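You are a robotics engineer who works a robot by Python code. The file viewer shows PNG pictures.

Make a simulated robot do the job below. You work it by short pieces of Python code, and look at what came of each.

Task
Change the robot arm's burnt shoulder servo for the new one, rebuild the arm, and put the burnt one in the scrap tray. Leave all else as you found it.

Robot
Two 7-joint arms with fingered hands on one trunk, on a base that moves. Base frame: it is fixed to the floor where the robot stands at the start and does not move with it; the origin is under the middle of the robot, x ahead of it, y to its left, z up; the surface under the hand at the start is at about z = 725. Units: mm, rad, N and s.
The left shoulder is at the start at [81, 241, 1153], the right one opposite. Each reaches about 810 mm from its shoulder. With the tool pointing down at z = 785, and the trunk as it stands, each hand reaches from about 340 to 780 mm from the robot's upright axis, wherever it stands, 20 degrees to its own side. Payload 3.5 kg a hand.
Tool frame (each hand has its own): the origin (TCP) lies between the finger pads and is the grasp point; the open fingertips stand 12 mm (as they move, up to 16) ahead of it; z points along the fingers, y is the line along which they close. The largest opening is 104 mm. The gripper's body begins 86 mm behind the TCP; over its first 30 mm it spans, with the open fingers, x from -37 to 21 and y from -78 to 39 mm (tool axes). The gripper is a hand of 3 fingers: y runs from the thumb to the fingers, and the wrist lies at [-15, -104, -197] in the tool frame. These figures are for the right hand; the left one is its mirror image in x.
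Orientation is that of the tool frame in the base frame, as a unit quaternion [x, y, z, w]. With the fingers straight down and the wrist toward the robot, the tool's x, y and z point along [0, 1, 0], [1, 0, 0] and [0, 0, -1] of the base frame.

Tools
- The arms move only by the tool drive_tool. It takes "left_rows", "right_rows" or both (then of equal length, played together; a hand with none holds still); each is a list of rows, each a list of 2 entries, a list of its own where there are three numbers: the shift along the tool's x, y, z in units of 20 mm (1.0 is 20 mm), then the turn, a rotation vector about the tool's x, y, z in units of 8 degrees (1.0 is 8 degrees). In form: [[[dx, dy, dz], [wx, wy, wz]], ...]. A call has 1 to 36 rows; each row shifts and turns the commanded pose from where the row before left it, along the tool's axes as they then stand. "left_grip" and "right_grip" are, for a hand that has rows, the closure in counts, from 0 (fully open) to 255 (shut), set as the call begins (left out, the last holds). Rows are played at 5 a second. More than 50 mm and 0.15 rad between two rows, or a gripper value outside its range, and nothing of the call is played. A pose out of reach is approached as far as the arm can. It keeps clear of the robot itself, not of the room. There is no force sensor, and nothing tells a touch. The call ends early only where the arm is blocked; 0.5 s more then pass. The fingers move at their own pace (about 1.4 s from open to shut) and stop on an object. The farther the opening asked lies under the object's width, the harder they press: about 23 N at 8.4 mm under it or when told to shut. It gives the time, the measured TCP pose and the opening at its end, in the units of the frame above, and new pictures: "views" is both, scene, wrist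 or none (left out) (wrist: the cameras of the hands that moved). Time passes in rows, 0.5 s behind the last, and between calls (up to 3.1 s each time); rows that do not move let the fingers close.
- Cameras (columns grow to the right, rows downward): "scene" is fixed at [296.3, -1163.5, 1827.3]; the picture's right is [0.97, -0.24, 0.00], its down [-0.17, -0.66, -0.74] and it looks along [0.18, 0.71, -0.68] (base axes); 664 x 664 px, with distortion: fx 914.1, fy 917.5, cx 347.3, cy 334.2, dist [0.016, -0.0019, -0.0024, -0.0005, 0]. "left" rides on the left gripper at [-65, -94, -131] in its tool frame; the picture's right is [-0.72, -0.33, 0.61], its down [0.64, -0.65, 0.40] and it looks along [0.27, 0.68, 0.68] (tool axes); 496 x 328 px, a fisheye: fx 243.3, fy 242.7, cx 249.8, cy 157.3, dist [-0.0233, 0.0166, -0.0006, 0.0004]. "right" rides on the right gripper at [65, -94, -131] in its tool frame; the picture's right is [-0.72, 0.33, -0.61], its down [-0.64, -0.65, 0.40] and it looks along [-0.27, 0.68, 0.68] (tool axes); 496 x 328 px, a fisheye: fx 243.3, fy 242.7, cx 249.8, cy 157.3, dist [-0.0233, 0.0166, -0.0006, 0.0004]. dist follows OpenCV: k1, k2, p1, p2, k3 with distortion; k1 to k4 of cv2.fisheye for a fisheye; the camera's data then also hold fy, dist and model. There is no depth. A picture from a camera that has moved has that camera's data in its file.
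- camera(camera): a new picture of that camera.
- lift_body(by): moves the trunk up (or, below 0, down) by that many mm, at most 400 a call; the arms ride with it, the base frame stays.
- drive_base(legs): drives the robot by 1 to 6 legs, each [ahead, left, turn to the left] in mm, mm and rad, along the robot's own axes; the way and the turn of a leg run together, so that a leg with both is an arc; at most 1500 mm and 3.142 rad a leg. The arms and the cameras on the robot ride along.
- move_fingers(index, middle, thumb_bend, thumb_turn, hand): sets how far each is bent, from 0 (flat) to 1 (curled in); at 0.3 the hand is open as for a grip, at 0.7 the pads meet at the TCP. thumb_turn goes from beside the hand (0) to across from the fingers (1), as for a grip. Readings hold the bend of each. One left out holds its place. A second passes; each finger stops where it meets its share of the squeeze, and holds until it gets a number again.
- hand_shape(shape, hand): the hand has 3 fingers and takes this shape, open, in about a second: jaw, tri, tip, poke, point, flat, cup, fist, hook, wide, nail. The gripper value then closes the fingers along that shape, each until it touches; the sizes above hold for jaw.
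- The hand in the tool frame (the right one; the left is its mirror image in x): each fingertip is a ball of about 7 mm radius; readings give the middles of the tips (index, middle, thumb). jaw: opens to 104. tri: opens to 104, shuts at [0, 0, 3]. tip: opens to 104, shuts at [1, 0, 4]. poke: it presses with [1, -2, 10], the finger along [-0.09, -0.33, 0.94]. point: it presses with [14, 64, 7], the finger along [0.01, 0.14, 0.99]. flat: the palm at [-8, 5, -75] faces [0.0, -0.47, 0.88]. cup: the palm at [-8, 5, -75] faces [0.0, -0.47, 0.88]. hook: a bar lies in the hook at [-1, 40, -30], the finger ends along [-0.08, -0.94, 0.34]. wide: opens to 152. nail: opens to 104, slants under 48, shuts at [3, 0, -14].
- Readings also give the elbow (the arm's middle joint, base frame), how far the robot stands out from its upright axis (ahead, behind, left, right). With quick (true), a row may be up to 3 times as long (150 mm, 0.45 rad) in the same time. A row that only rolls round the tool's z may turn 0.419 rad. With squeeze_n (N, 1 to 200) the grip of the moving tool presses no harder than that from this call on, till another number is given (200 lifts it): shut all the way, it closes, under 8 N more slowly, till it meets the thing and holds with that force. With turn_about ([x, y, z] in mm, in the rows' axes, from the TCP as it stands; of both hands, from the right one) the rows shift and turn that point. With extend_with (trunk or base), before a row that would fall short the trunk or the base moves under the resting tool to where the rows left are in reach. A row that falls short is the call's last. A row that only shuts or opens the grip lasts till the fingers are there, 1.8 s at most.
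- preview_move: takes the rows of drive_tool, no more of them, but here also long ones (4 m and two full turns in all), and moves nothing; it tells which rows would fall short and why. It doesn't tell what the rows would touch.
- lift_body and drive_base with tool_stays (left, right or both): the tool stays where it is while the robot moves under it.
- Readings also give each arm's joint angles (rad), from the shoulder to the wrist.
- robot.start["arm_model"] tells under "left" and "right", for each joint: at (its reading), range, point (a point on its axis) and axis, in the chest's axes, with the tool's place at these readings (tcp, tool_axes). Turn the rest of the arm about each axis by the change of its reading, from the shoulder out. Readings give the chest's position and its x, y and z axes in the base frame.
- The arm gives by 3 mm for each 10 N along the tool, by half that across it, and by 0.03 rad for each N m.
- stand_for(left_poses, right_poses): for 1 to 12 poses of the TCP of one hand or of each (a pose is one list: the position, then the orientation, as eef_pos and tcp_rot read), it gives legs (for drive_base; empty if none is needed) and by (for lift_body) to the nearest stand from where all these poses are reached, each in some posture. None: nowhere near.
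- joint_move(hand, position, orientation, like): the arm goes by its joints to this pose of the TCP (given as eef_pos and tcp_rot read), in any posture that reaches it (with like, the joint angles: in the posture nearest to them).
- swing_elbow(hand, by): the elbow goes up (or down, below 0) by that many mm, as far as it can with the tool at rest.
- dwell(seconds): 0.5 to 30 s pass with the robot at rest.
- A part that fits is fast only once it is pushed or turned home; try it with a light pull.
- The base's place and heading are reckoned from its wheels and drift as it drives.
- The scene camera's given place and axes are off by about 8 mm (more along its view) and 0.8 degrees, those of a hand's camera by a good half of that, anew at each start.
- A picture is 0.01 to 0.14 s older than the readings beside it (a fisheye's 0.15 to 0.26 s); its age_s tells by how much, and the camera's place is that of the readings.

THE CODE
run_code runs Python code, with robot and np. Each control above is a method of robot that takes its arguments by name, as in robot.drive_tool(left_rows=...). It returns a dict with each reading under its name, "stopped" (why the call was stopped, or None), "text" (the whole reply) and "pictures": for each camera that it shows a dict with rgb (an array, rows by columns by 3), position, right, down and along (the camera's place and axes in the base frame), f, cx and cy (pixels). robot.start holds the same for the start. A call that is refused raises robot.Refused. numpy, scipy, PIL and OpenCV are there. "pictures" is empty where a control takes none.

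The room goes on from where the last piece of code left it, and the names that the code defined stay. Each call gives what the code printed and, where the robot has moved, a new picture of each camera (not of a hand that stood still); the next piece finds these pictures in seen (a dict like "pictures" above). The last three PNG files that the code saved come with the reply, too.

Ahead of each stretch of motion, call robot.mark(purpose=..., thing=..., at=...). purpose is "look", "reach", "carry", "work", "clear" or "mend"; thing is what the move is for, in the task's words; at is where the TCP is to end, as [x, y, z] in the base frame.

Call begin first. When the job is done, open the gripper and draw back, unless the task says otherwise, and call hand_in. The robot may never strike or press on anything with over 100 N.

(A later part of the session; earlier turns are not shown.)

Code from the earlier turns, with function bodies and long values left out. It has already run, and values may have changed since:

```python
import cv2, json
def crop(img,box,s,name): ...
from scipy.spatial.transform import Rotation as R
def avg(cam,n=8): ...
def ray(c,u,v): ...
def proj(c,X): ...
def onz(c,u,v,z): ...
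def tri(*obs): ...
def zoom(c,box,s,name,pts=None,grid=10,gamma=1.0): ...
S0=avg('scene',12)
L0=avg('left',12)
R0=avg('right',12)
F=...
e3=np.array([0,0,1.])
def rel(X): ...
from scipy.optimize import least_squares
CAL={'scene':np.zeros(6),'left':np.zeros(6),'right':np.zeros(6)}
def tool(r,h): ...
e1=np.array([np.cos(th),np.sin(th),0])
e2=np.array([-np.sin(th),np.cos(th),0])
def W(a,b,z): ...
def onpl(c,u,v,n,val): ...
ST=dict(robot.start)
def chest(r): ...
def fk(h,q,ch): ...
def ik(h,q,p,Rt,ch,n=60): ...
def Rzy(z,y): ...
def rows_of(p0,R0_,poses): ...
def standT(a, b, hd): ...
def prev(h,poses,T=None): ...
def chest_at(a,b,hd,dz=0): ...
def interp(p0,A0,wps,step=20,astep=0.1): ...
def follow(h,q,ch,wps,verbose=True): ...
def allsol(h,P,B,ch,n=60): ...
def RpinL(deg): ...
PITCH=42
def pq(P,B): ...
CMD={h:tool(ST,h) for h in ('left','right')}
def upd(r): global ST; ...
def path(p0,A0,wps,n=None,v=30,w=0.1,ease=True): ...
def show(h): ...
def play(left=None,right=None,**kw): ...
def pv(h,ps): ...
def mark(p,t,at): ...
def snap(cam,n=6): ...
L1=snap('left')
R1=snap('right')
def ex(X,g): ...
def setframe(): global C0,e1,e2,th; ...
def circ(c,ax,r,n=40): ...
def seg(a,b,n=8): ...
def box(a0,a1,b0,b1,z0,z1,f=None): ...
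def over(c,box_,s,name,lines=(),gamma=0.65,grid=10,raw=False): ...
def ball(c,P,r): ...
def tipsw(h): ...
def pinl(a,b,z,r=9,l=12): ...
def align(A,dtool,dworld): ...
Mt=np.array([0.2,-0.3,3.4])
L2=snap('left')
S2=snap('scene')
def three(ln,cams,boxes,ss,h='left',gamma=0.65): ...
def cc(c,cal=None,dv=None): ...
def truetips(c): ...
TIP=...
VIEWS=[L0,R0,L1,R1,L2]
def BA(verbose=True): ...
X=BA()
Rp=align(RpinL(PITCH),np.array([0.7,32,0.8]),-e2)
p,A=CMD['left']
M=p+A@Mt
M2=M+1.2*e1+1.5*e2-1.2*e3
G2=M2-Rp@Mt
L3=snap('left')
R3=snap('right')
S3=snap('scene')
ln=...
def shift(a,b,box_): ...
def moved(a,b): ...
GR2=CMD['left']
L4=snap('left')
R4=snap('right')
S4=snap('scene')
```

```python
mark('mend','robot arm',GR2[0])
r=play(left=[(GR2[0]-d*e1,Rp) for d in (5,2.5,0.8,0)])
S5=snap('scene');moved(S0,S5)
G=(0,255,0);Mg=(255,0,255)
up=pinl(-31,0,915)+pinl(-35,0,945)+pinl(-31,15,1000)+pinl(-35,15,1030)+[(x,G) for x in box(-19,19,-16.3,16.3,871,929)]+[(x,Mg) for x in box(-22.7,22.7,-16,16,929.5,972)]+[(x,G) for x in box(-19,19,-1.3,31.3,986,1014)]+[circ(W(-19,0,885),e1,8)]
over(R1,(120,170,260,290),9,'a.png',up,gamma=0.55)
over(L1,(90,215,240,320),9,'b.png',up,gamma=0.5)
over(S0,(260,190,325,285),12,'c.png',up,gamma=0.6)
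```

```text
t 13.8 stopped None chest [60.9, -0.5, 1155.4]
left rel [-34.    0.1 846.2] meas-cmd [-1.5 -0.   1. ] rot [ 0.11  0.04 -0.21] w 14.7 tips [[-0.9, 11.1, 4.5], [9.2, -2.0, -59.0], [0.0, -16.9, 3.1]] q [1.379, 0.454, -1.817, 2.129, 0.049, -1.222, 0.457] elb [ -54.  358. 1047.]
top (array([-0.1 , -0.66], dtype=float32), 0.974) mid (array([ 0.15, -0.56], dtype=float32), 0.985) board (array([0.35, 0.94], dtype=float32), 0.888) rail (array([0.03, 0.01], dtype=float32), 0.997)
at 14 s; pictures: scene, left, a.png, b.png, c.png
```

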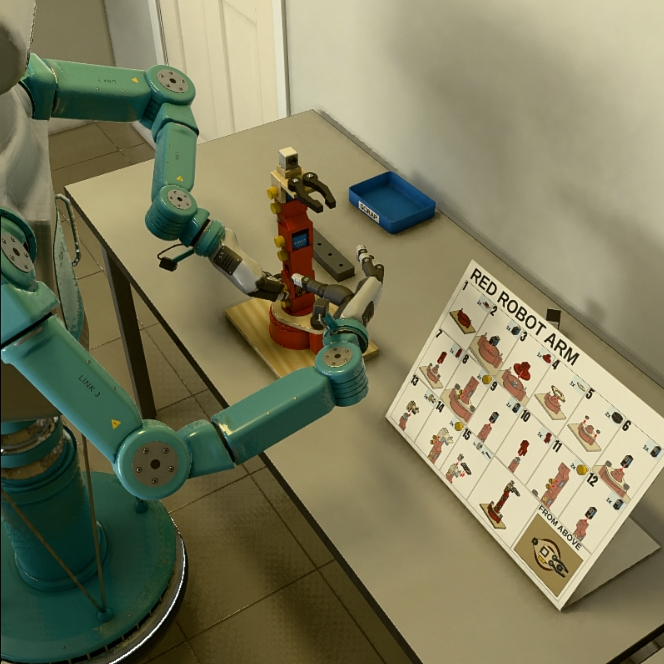

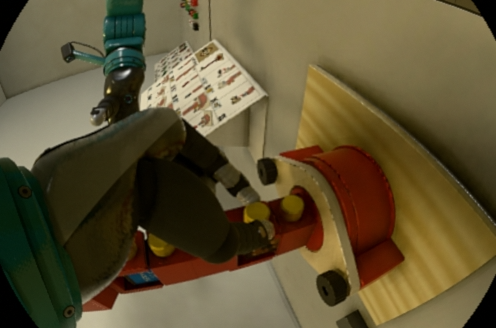

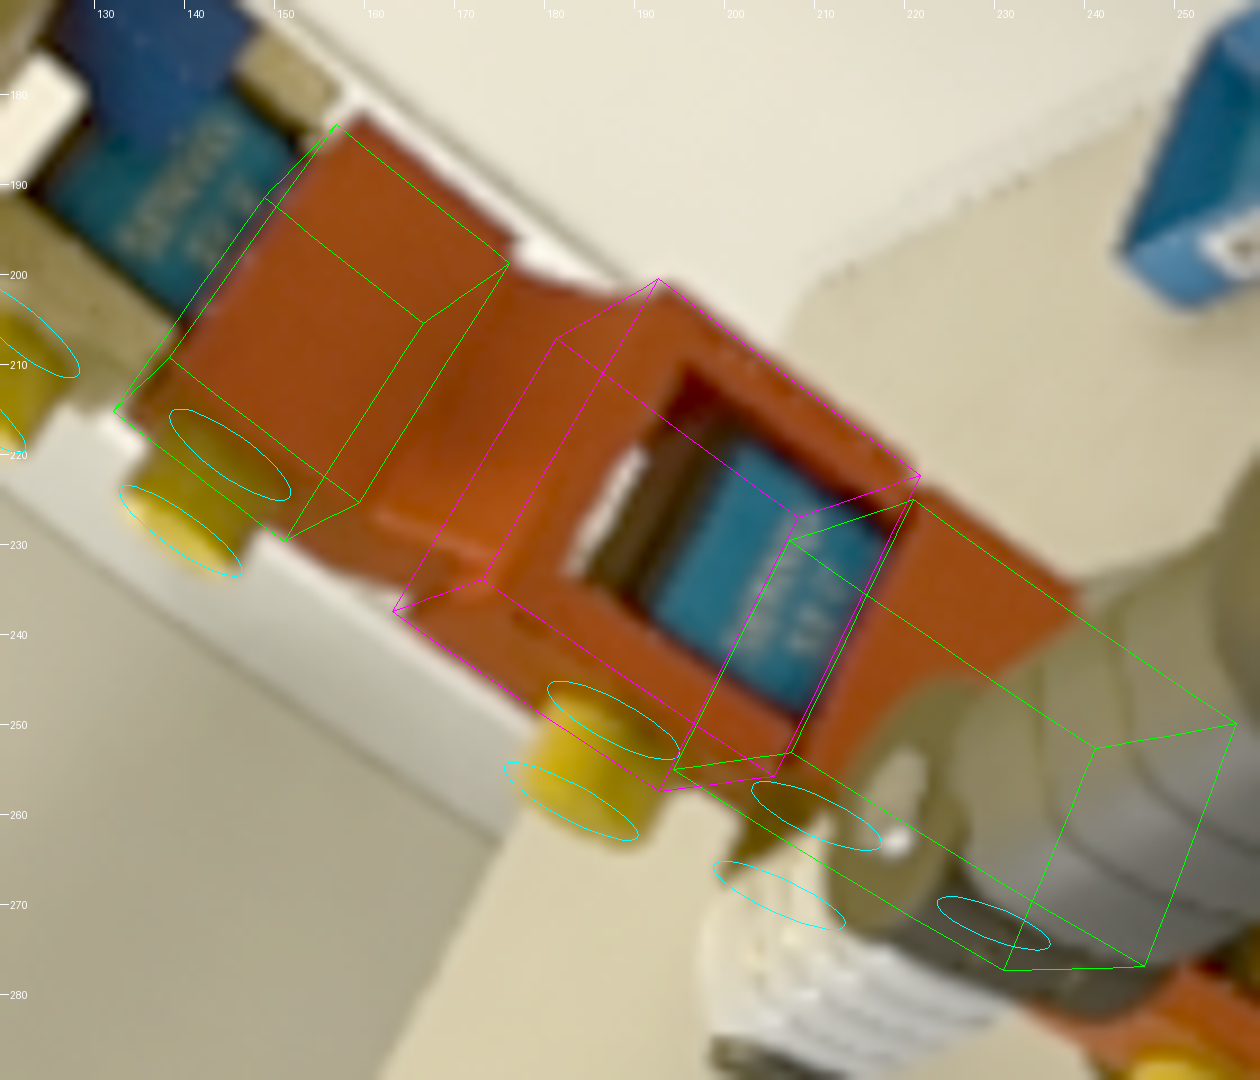

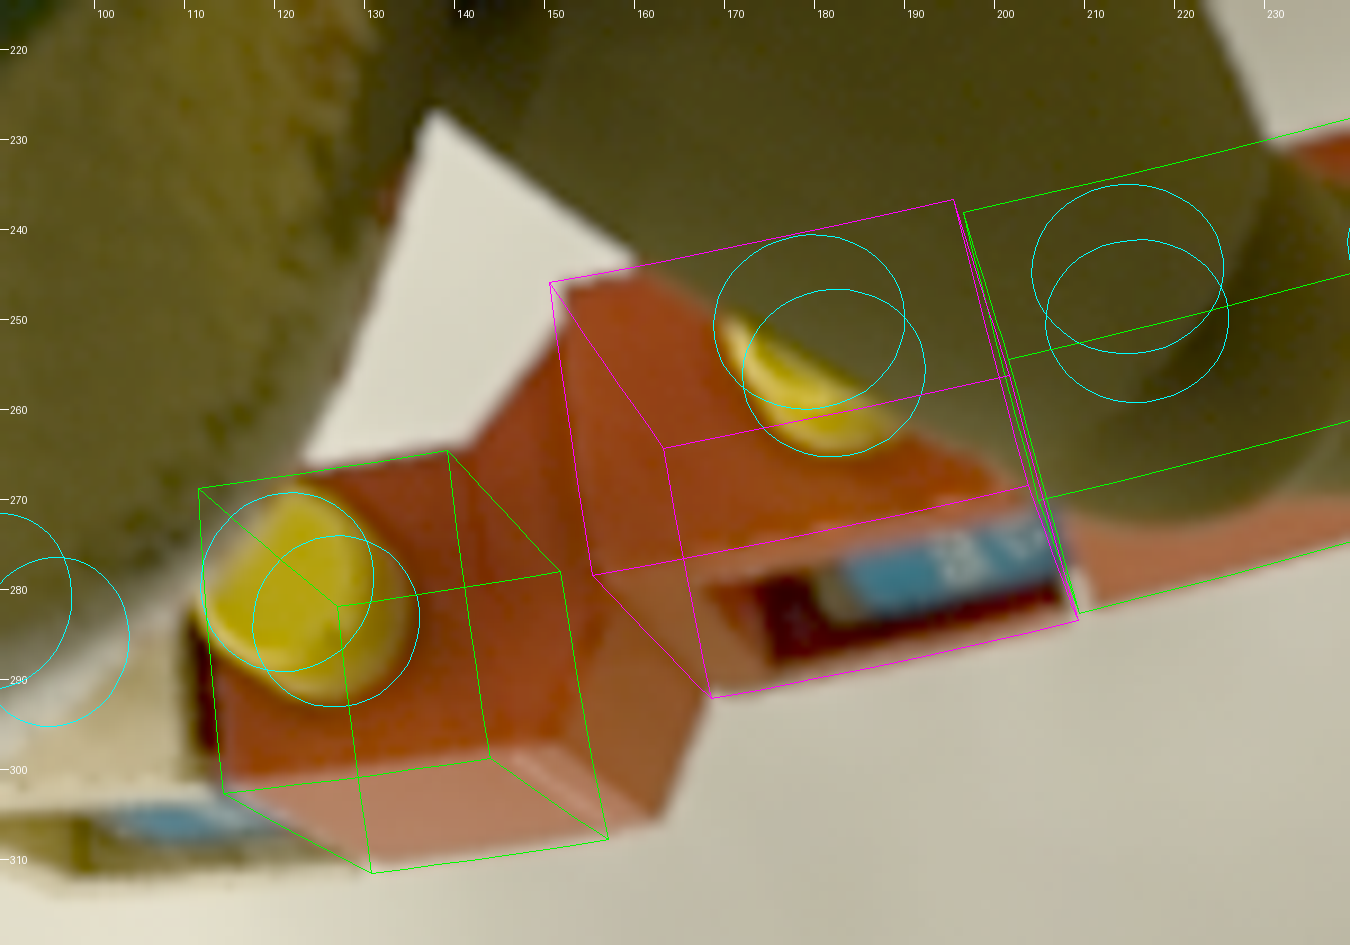

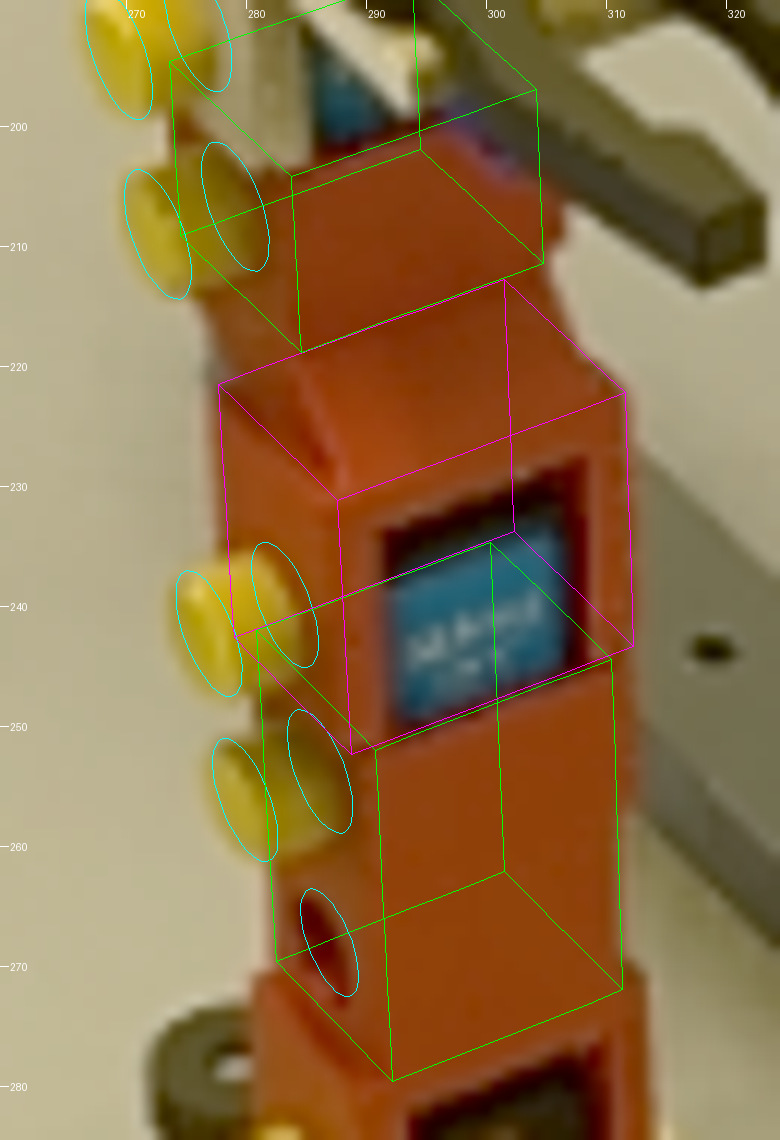

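```python
Rg=R.from_rotvec(e2*np.radians(1.0)).as_matrix()@Rzy(e2,e1)
print((Rg@np.array([0,30,0]))[2])
GA=W(0.5,-2,963.2)
mark('reach','robot arm',GA)
r=play(right=path(*CMD['right'],[(GA,Rg)],v=25),right_grip=60)
R5=snap('right');L5=snap('left');S5=snap('scene')
print([rel(t) for t in tipsw('right')])
three(up,(R5,L5,S5),((150,130,330,300),(70,200,220,328),(260,190,335,275)),(7,8,12),h='right')
```

```text
-0.5235721931185054
t 15.7 stopped None chest [59.9, 1.1, 1154.7]
right rel [ -0.7  -1.6 962.9] meas-cmd [-1.2  0.4 -0.3] rot [-0.23 -0.27  0.01] w 77.6 tips [[6.0, 46.9, 4.1], [-10.5, 47.3, 4.2], [0.1, -48.4, 2.6]] q [0.684, 0.414, -0.654, 1.604, 1.913, -0.66, 0.36] elb [-376. -264.  918.]
[array([ 46.3,   2.5, 968.3]), array([ 46.5,   2.5, 951.8]), array([-49.1,   1. , 963.6])]
at 16 s; pictures: scene, right, a.png, b.png, c.png
```

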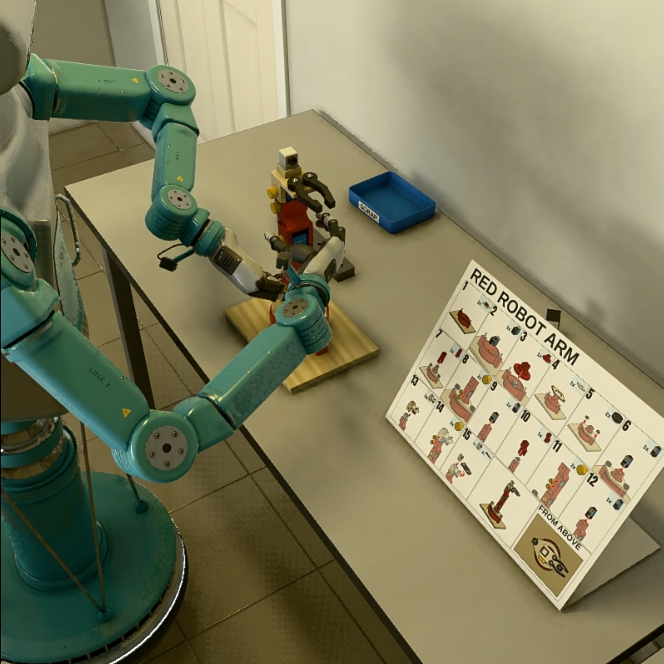

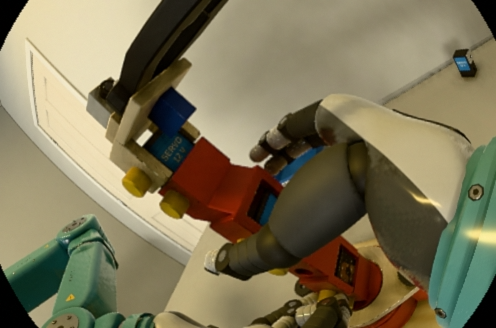

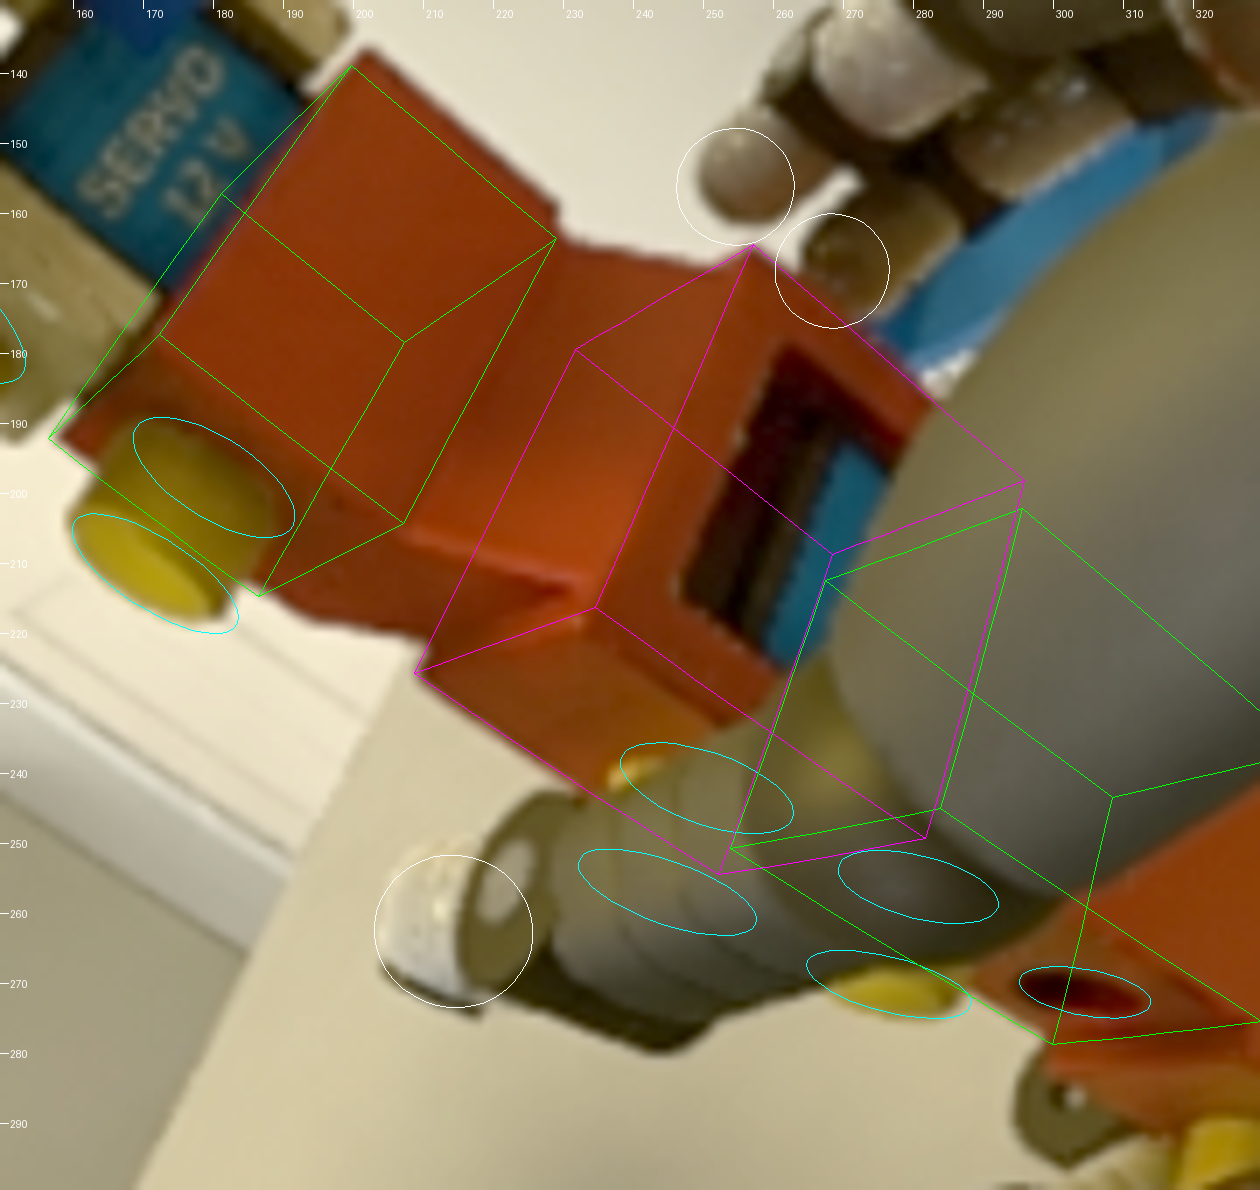

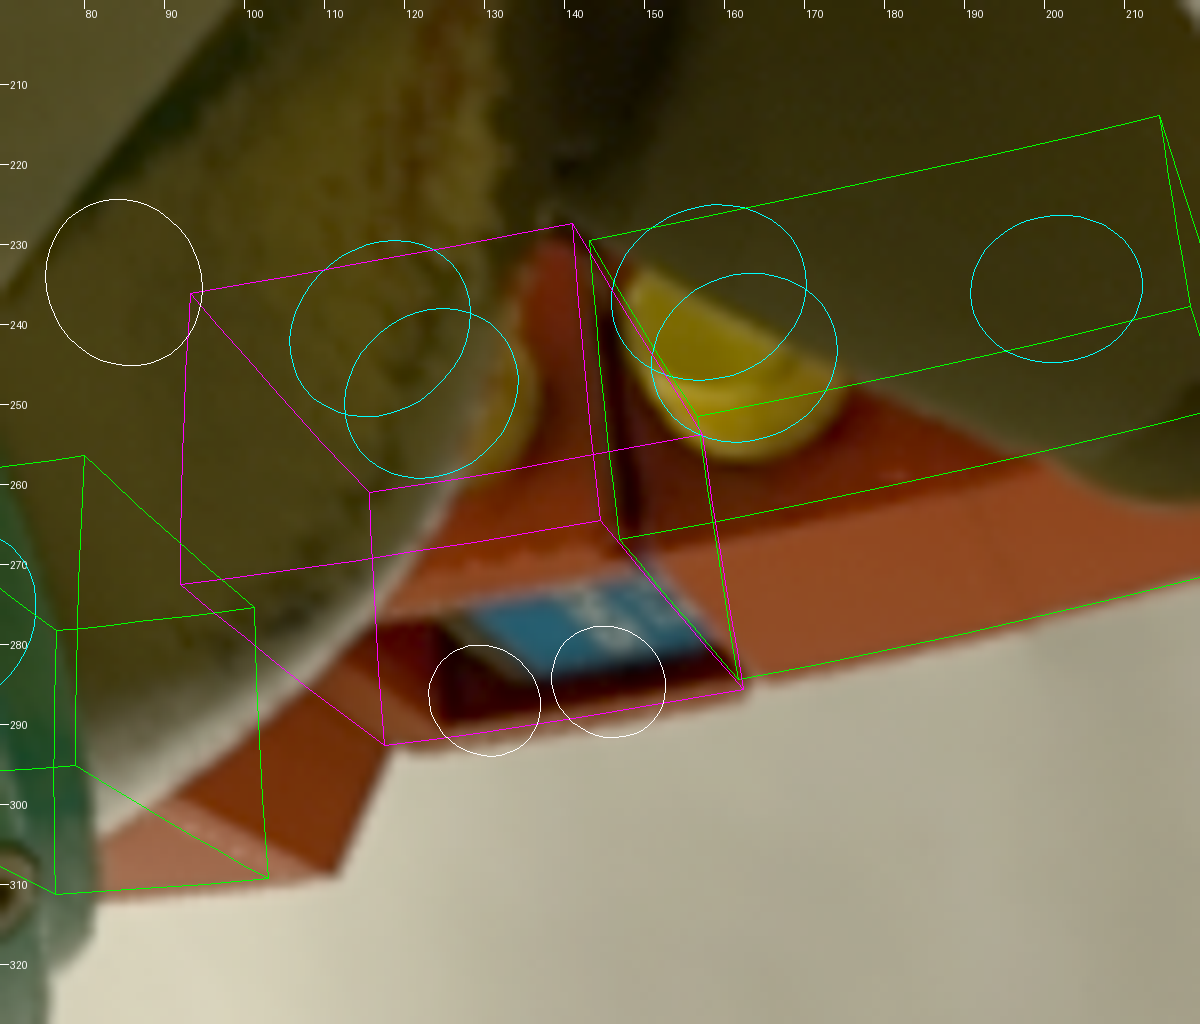

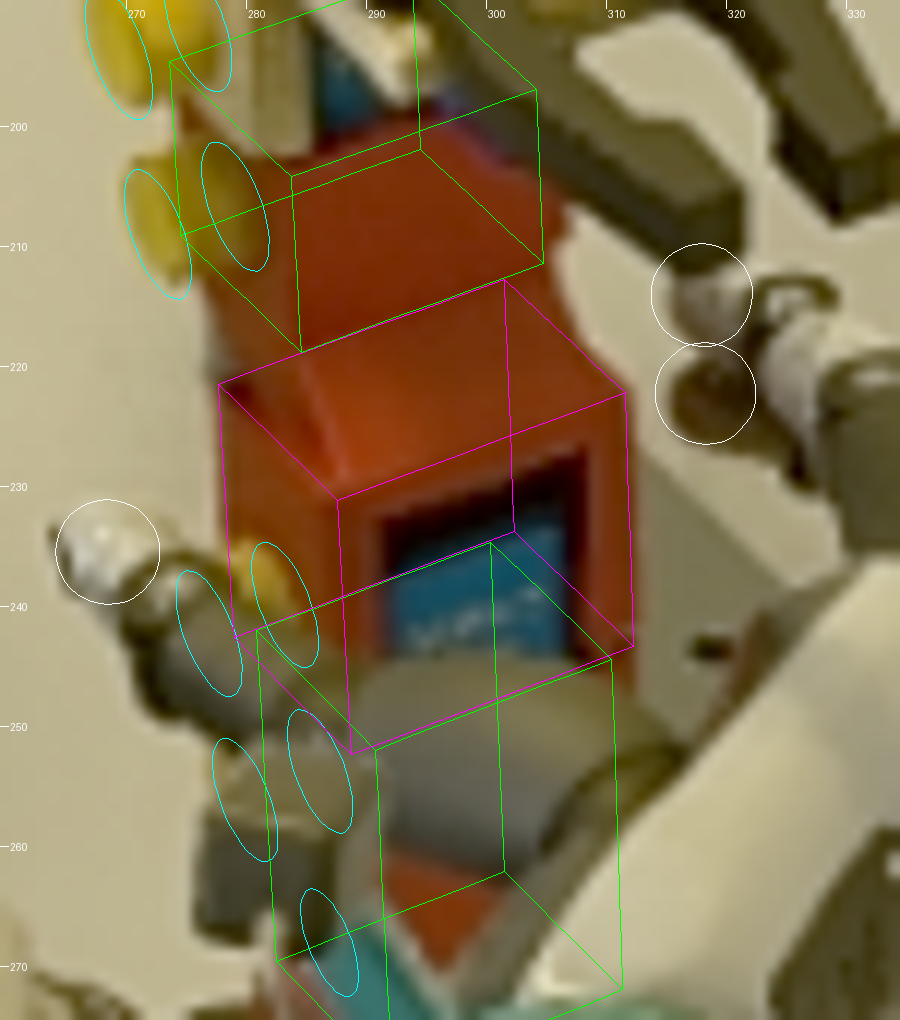

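```python
mark('work','robot arm',GA)
r=play(right=[(GA+0.4*e1,Rg)]*5,right_grip=255,squeeze_n=200)
R6=snap('right');L6=snap('left');S6=snap('scene');moved(S0,S6)
print([rel(t) for t in tipsw('right')], ST['left_gripper_width'])
three(up+ln,(R6,L6,S6),((150,130,370,328),(210,160,330,280),(260,190,335,275)),(6,8,12),h='right')
```

```text
t 18.3 stopped None chest [60.0, 1.1, 1154.7]
right rel [  0.3  -3.  962.6] meas-cmd [-0.6 -1.  -0.6] rot [-0.   -0.3  -0.22] w 40.2 tips [[6.2, 28.2, 4.2], [-11.2, 29.1, 4.0], [0.6, -30.0, 2.6]] q [0.684, 0.412, -0.653, 1.6, 1.915, -0.661, 0.358] elb [-376. -265.  912.]
top (array([-1.29, -0.62], dtype=float32), 0.967) mid (array([ -2.05, -10.83], dtype=float32), 0.822) board fail rail (array([17.4 , 16.34], dtype=float32), 0.439)
[array([ 28.5,   1.1, 968.5]), array([ 29.2,   0.9, 951. ]), array([-29.7,  -0.3, 963.6])] 14.1
at 18 s; pictures: scene, right, a.png, b.png, c.png
```

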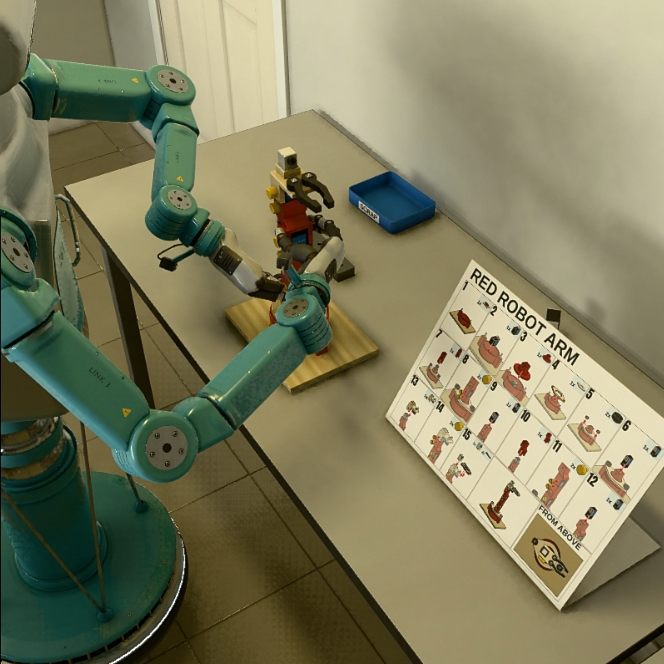

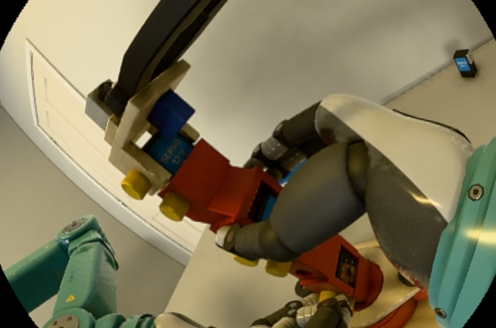

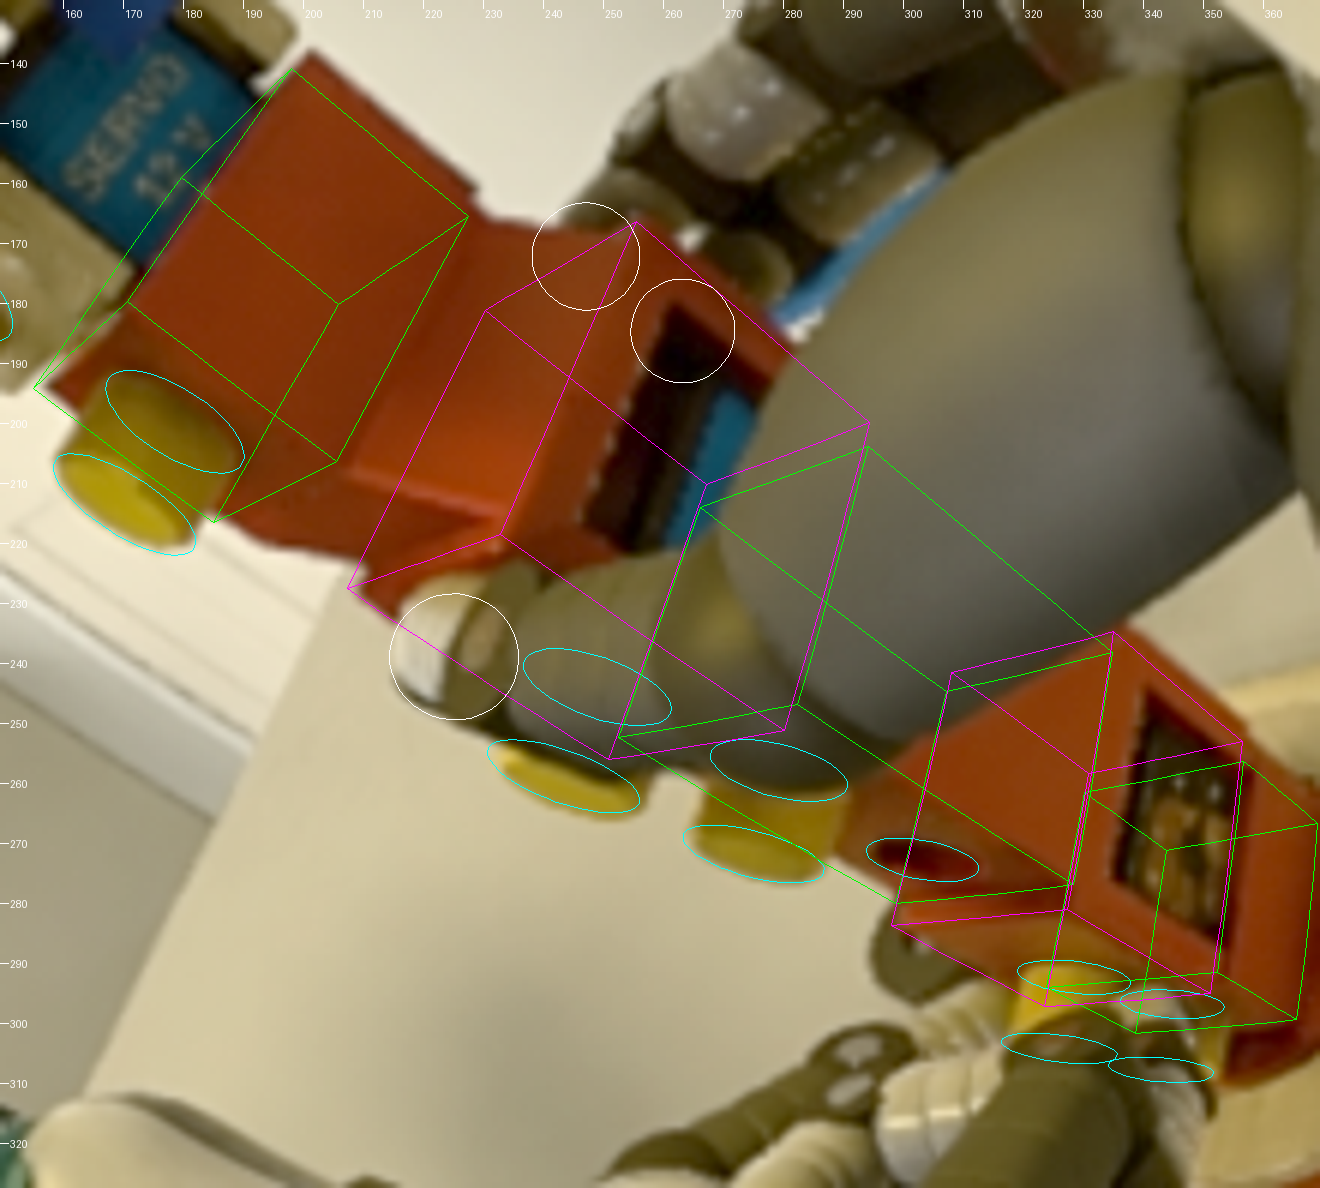

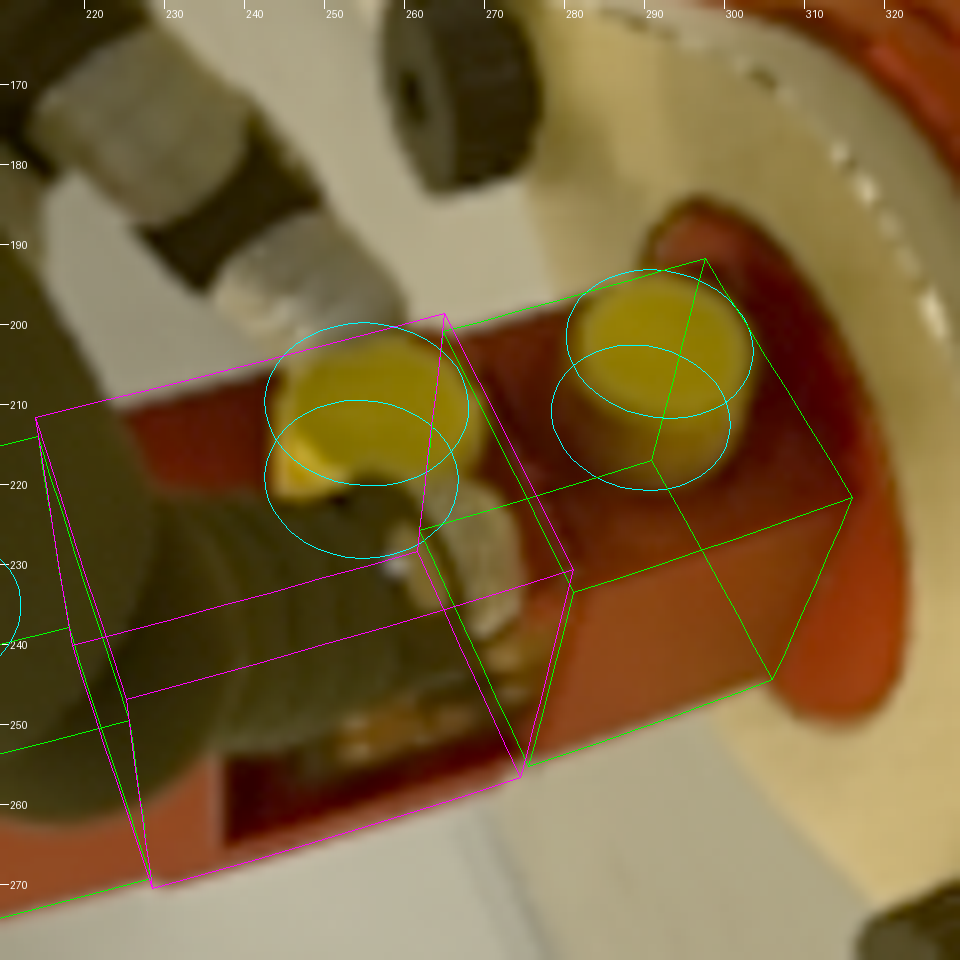

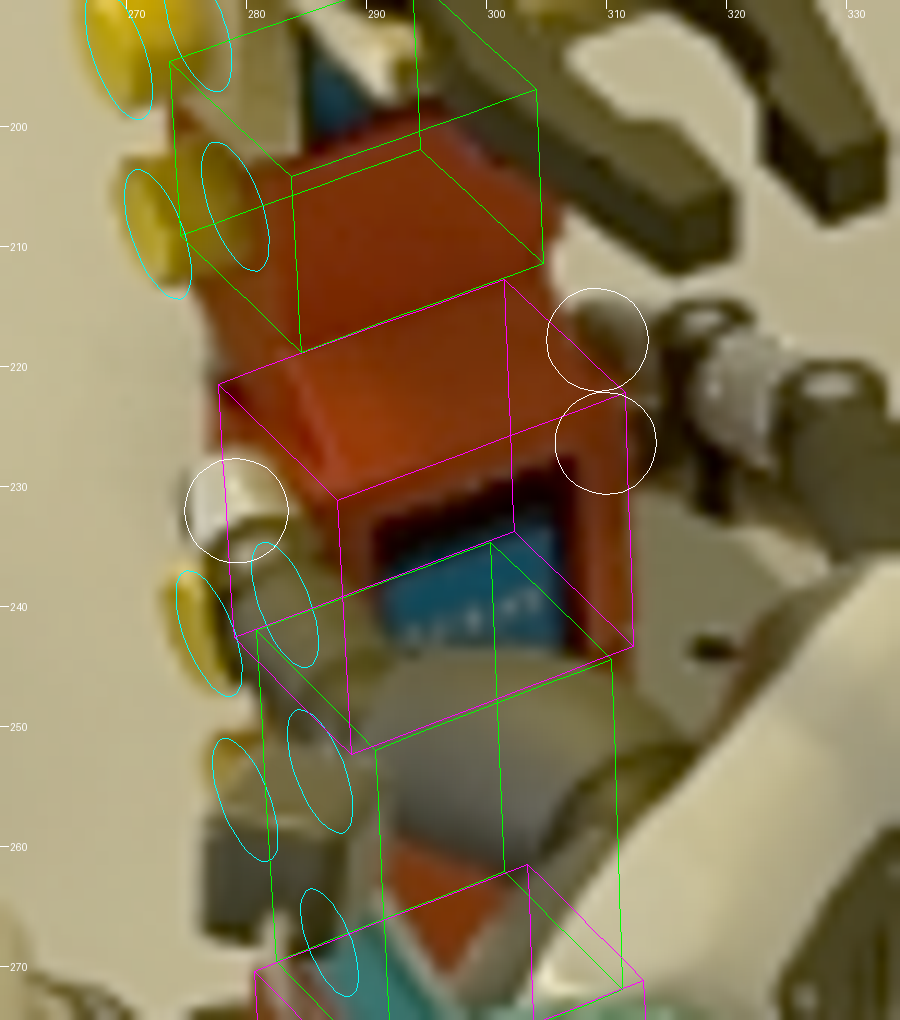

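```python
GA2=GA+1.2*e1-2.0*e3
mark('work','upper shoulder pin',GR2[0]-40*e1)
r=play(left=[(GR2[0]-d*e1,Rp) for d in (0,0,1.5,3.5,6,8.5,11,13)],right=[(GA+0.8*e1-1*e3,Rg),(GA2,Rg)],squeeze_n=200)
R7=snap('right');L7=snap('left');S7=snap('scene');moved(S0,S7)
three(ln,(R7,L7,S7),((280,230,380,328),(210,160,330,280),(240,245,330,330)),(10,8,11),h='left')
```

```text
t 20.3 stopped None chest [59.9, 1.1, 1154.7]
left rel [-45.1  -0.2 845.7] meas-cmd [ 0.3 -0.4  0.5] rot [ 0.04 -0.06 -0.11] w 10.8 tips [[-0.7, 10.9, 4.6], [9.2, -2.0, -59.0], [-1.2, -16.7, 3.0]] q [1.363, 0.44, -1.819, 2.154, 0.033, -1.264, 0.461] elb [ -57.  356. 1041.]
right rel [  1.7  -3.6 962.6] meas-cmd [ 0.  -1.6  1.4] rot [-0.18 -0.33  0.07] w 39.8 tips [[5.2, 27.3, 4.2], [-10.7, 27.9, 4.9], [0.6, -29.7, 3.0]] q [0.684, 0.407, -0.649, 1.592, 1.918, -0.665, 0.347] elb [-375. -265.  914.]
top (array([-0.68, -1.28], dtype=float32), 0.964) mid (array([ -2.01, -10.58], dtype=float32), 0.82) board fail rail (array([19.38, 10.71], dtype=float32), 0.381)
at 20 s; pictures: scene, left, a.png, b.png, c.png
```

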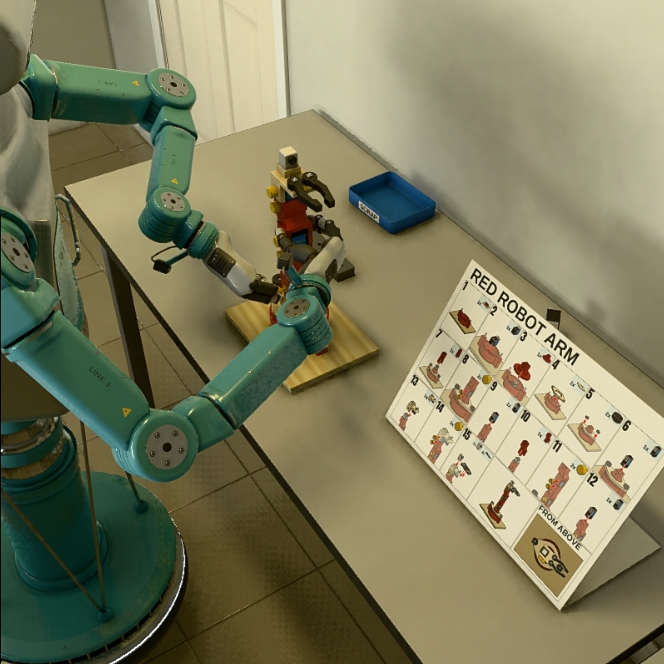

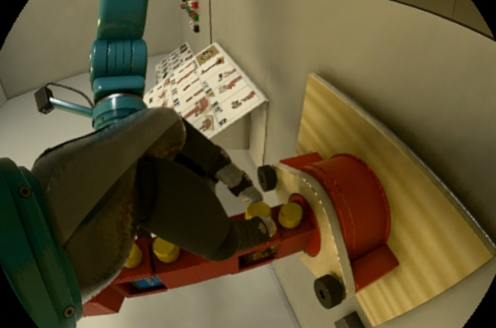

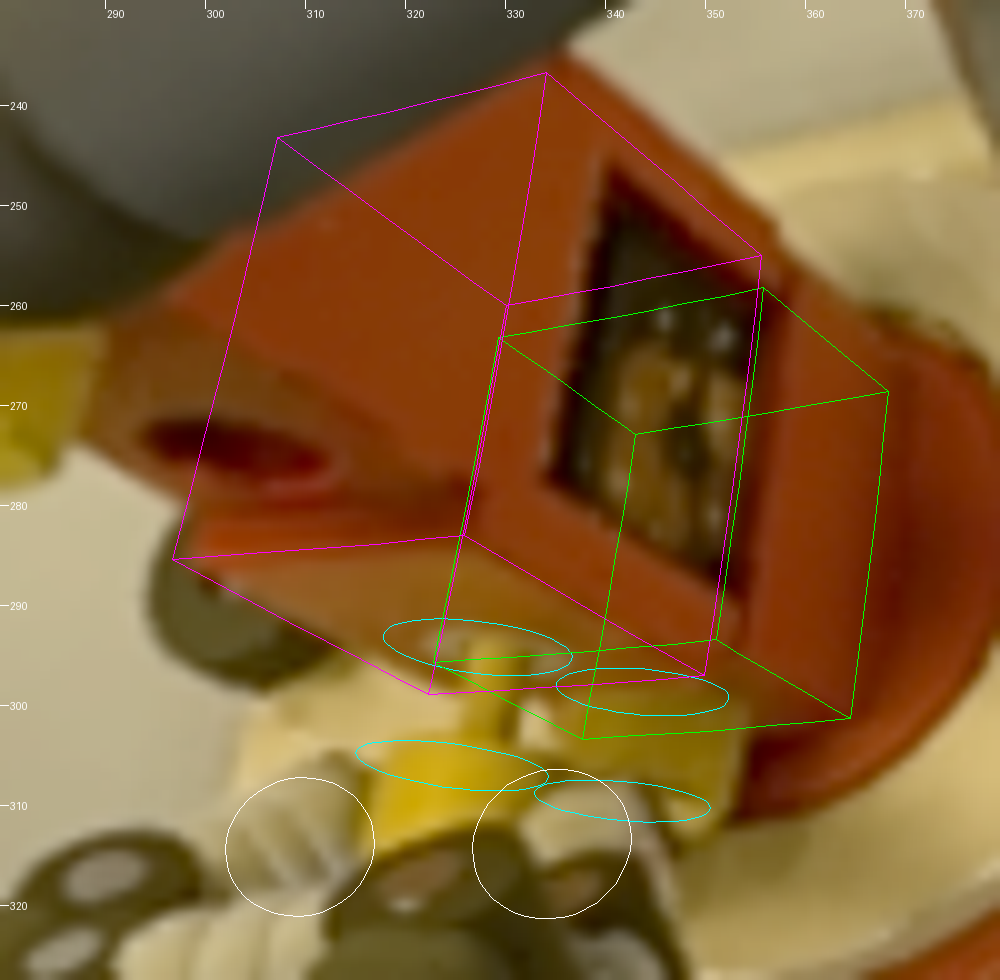

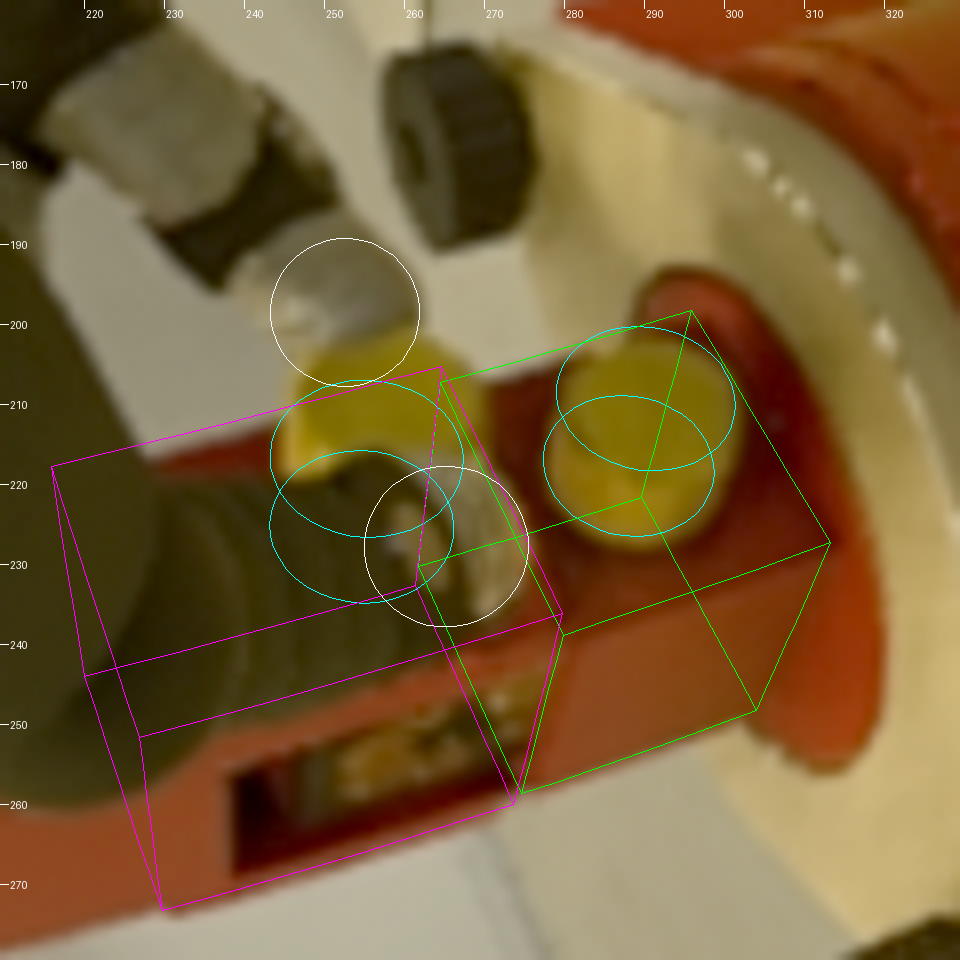

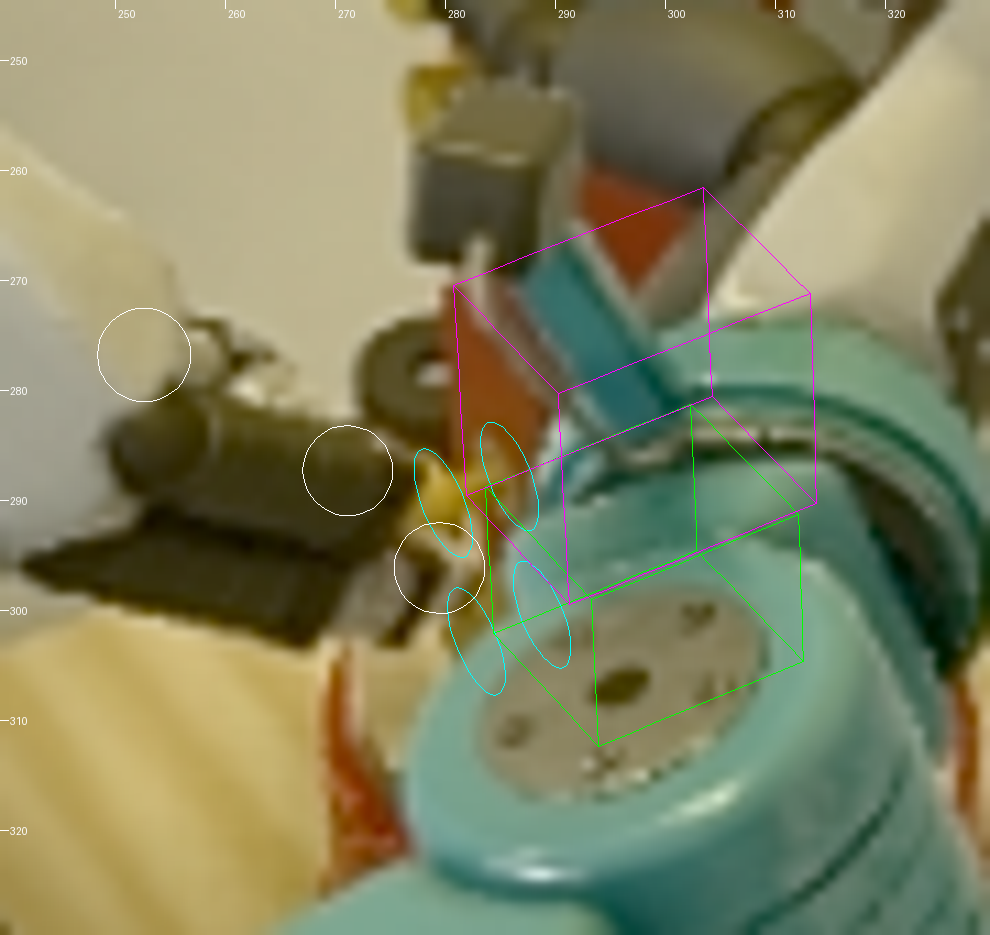

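```python
r=play(left=[(GR2[0]-d*e1,Rp) for d in (16,20,24,27)],squeeze_n=12)
R8=snap('right');L8=snap('left');S8=snap('scene')
three([],(R8,L8,S8),((280,250,370,328),(210,160,330,280),(240,255,310,320)),(12,8,14),h=None)
```

```text
t 21.4 stopped None chest [60.0, 1.1, 1154.7]
left rel [-59.4   0.6 845.1] meas-cmd [-0.   0.4 -0.1] rot [ 0.06  0.05 -0.11] w 12.7 tips [[-0.4, 12.1, 3.9], [8.1, -2.3, -58.6], [-0.4, -16.9, 3.2]] q [1.342, 0.421, -1.824, 2.183, 0.014, -1.316, 0.466] elb [ -61.  351. 1035.]
at 21 s; pictures: scene, left, a.png, b.png, c.png
```

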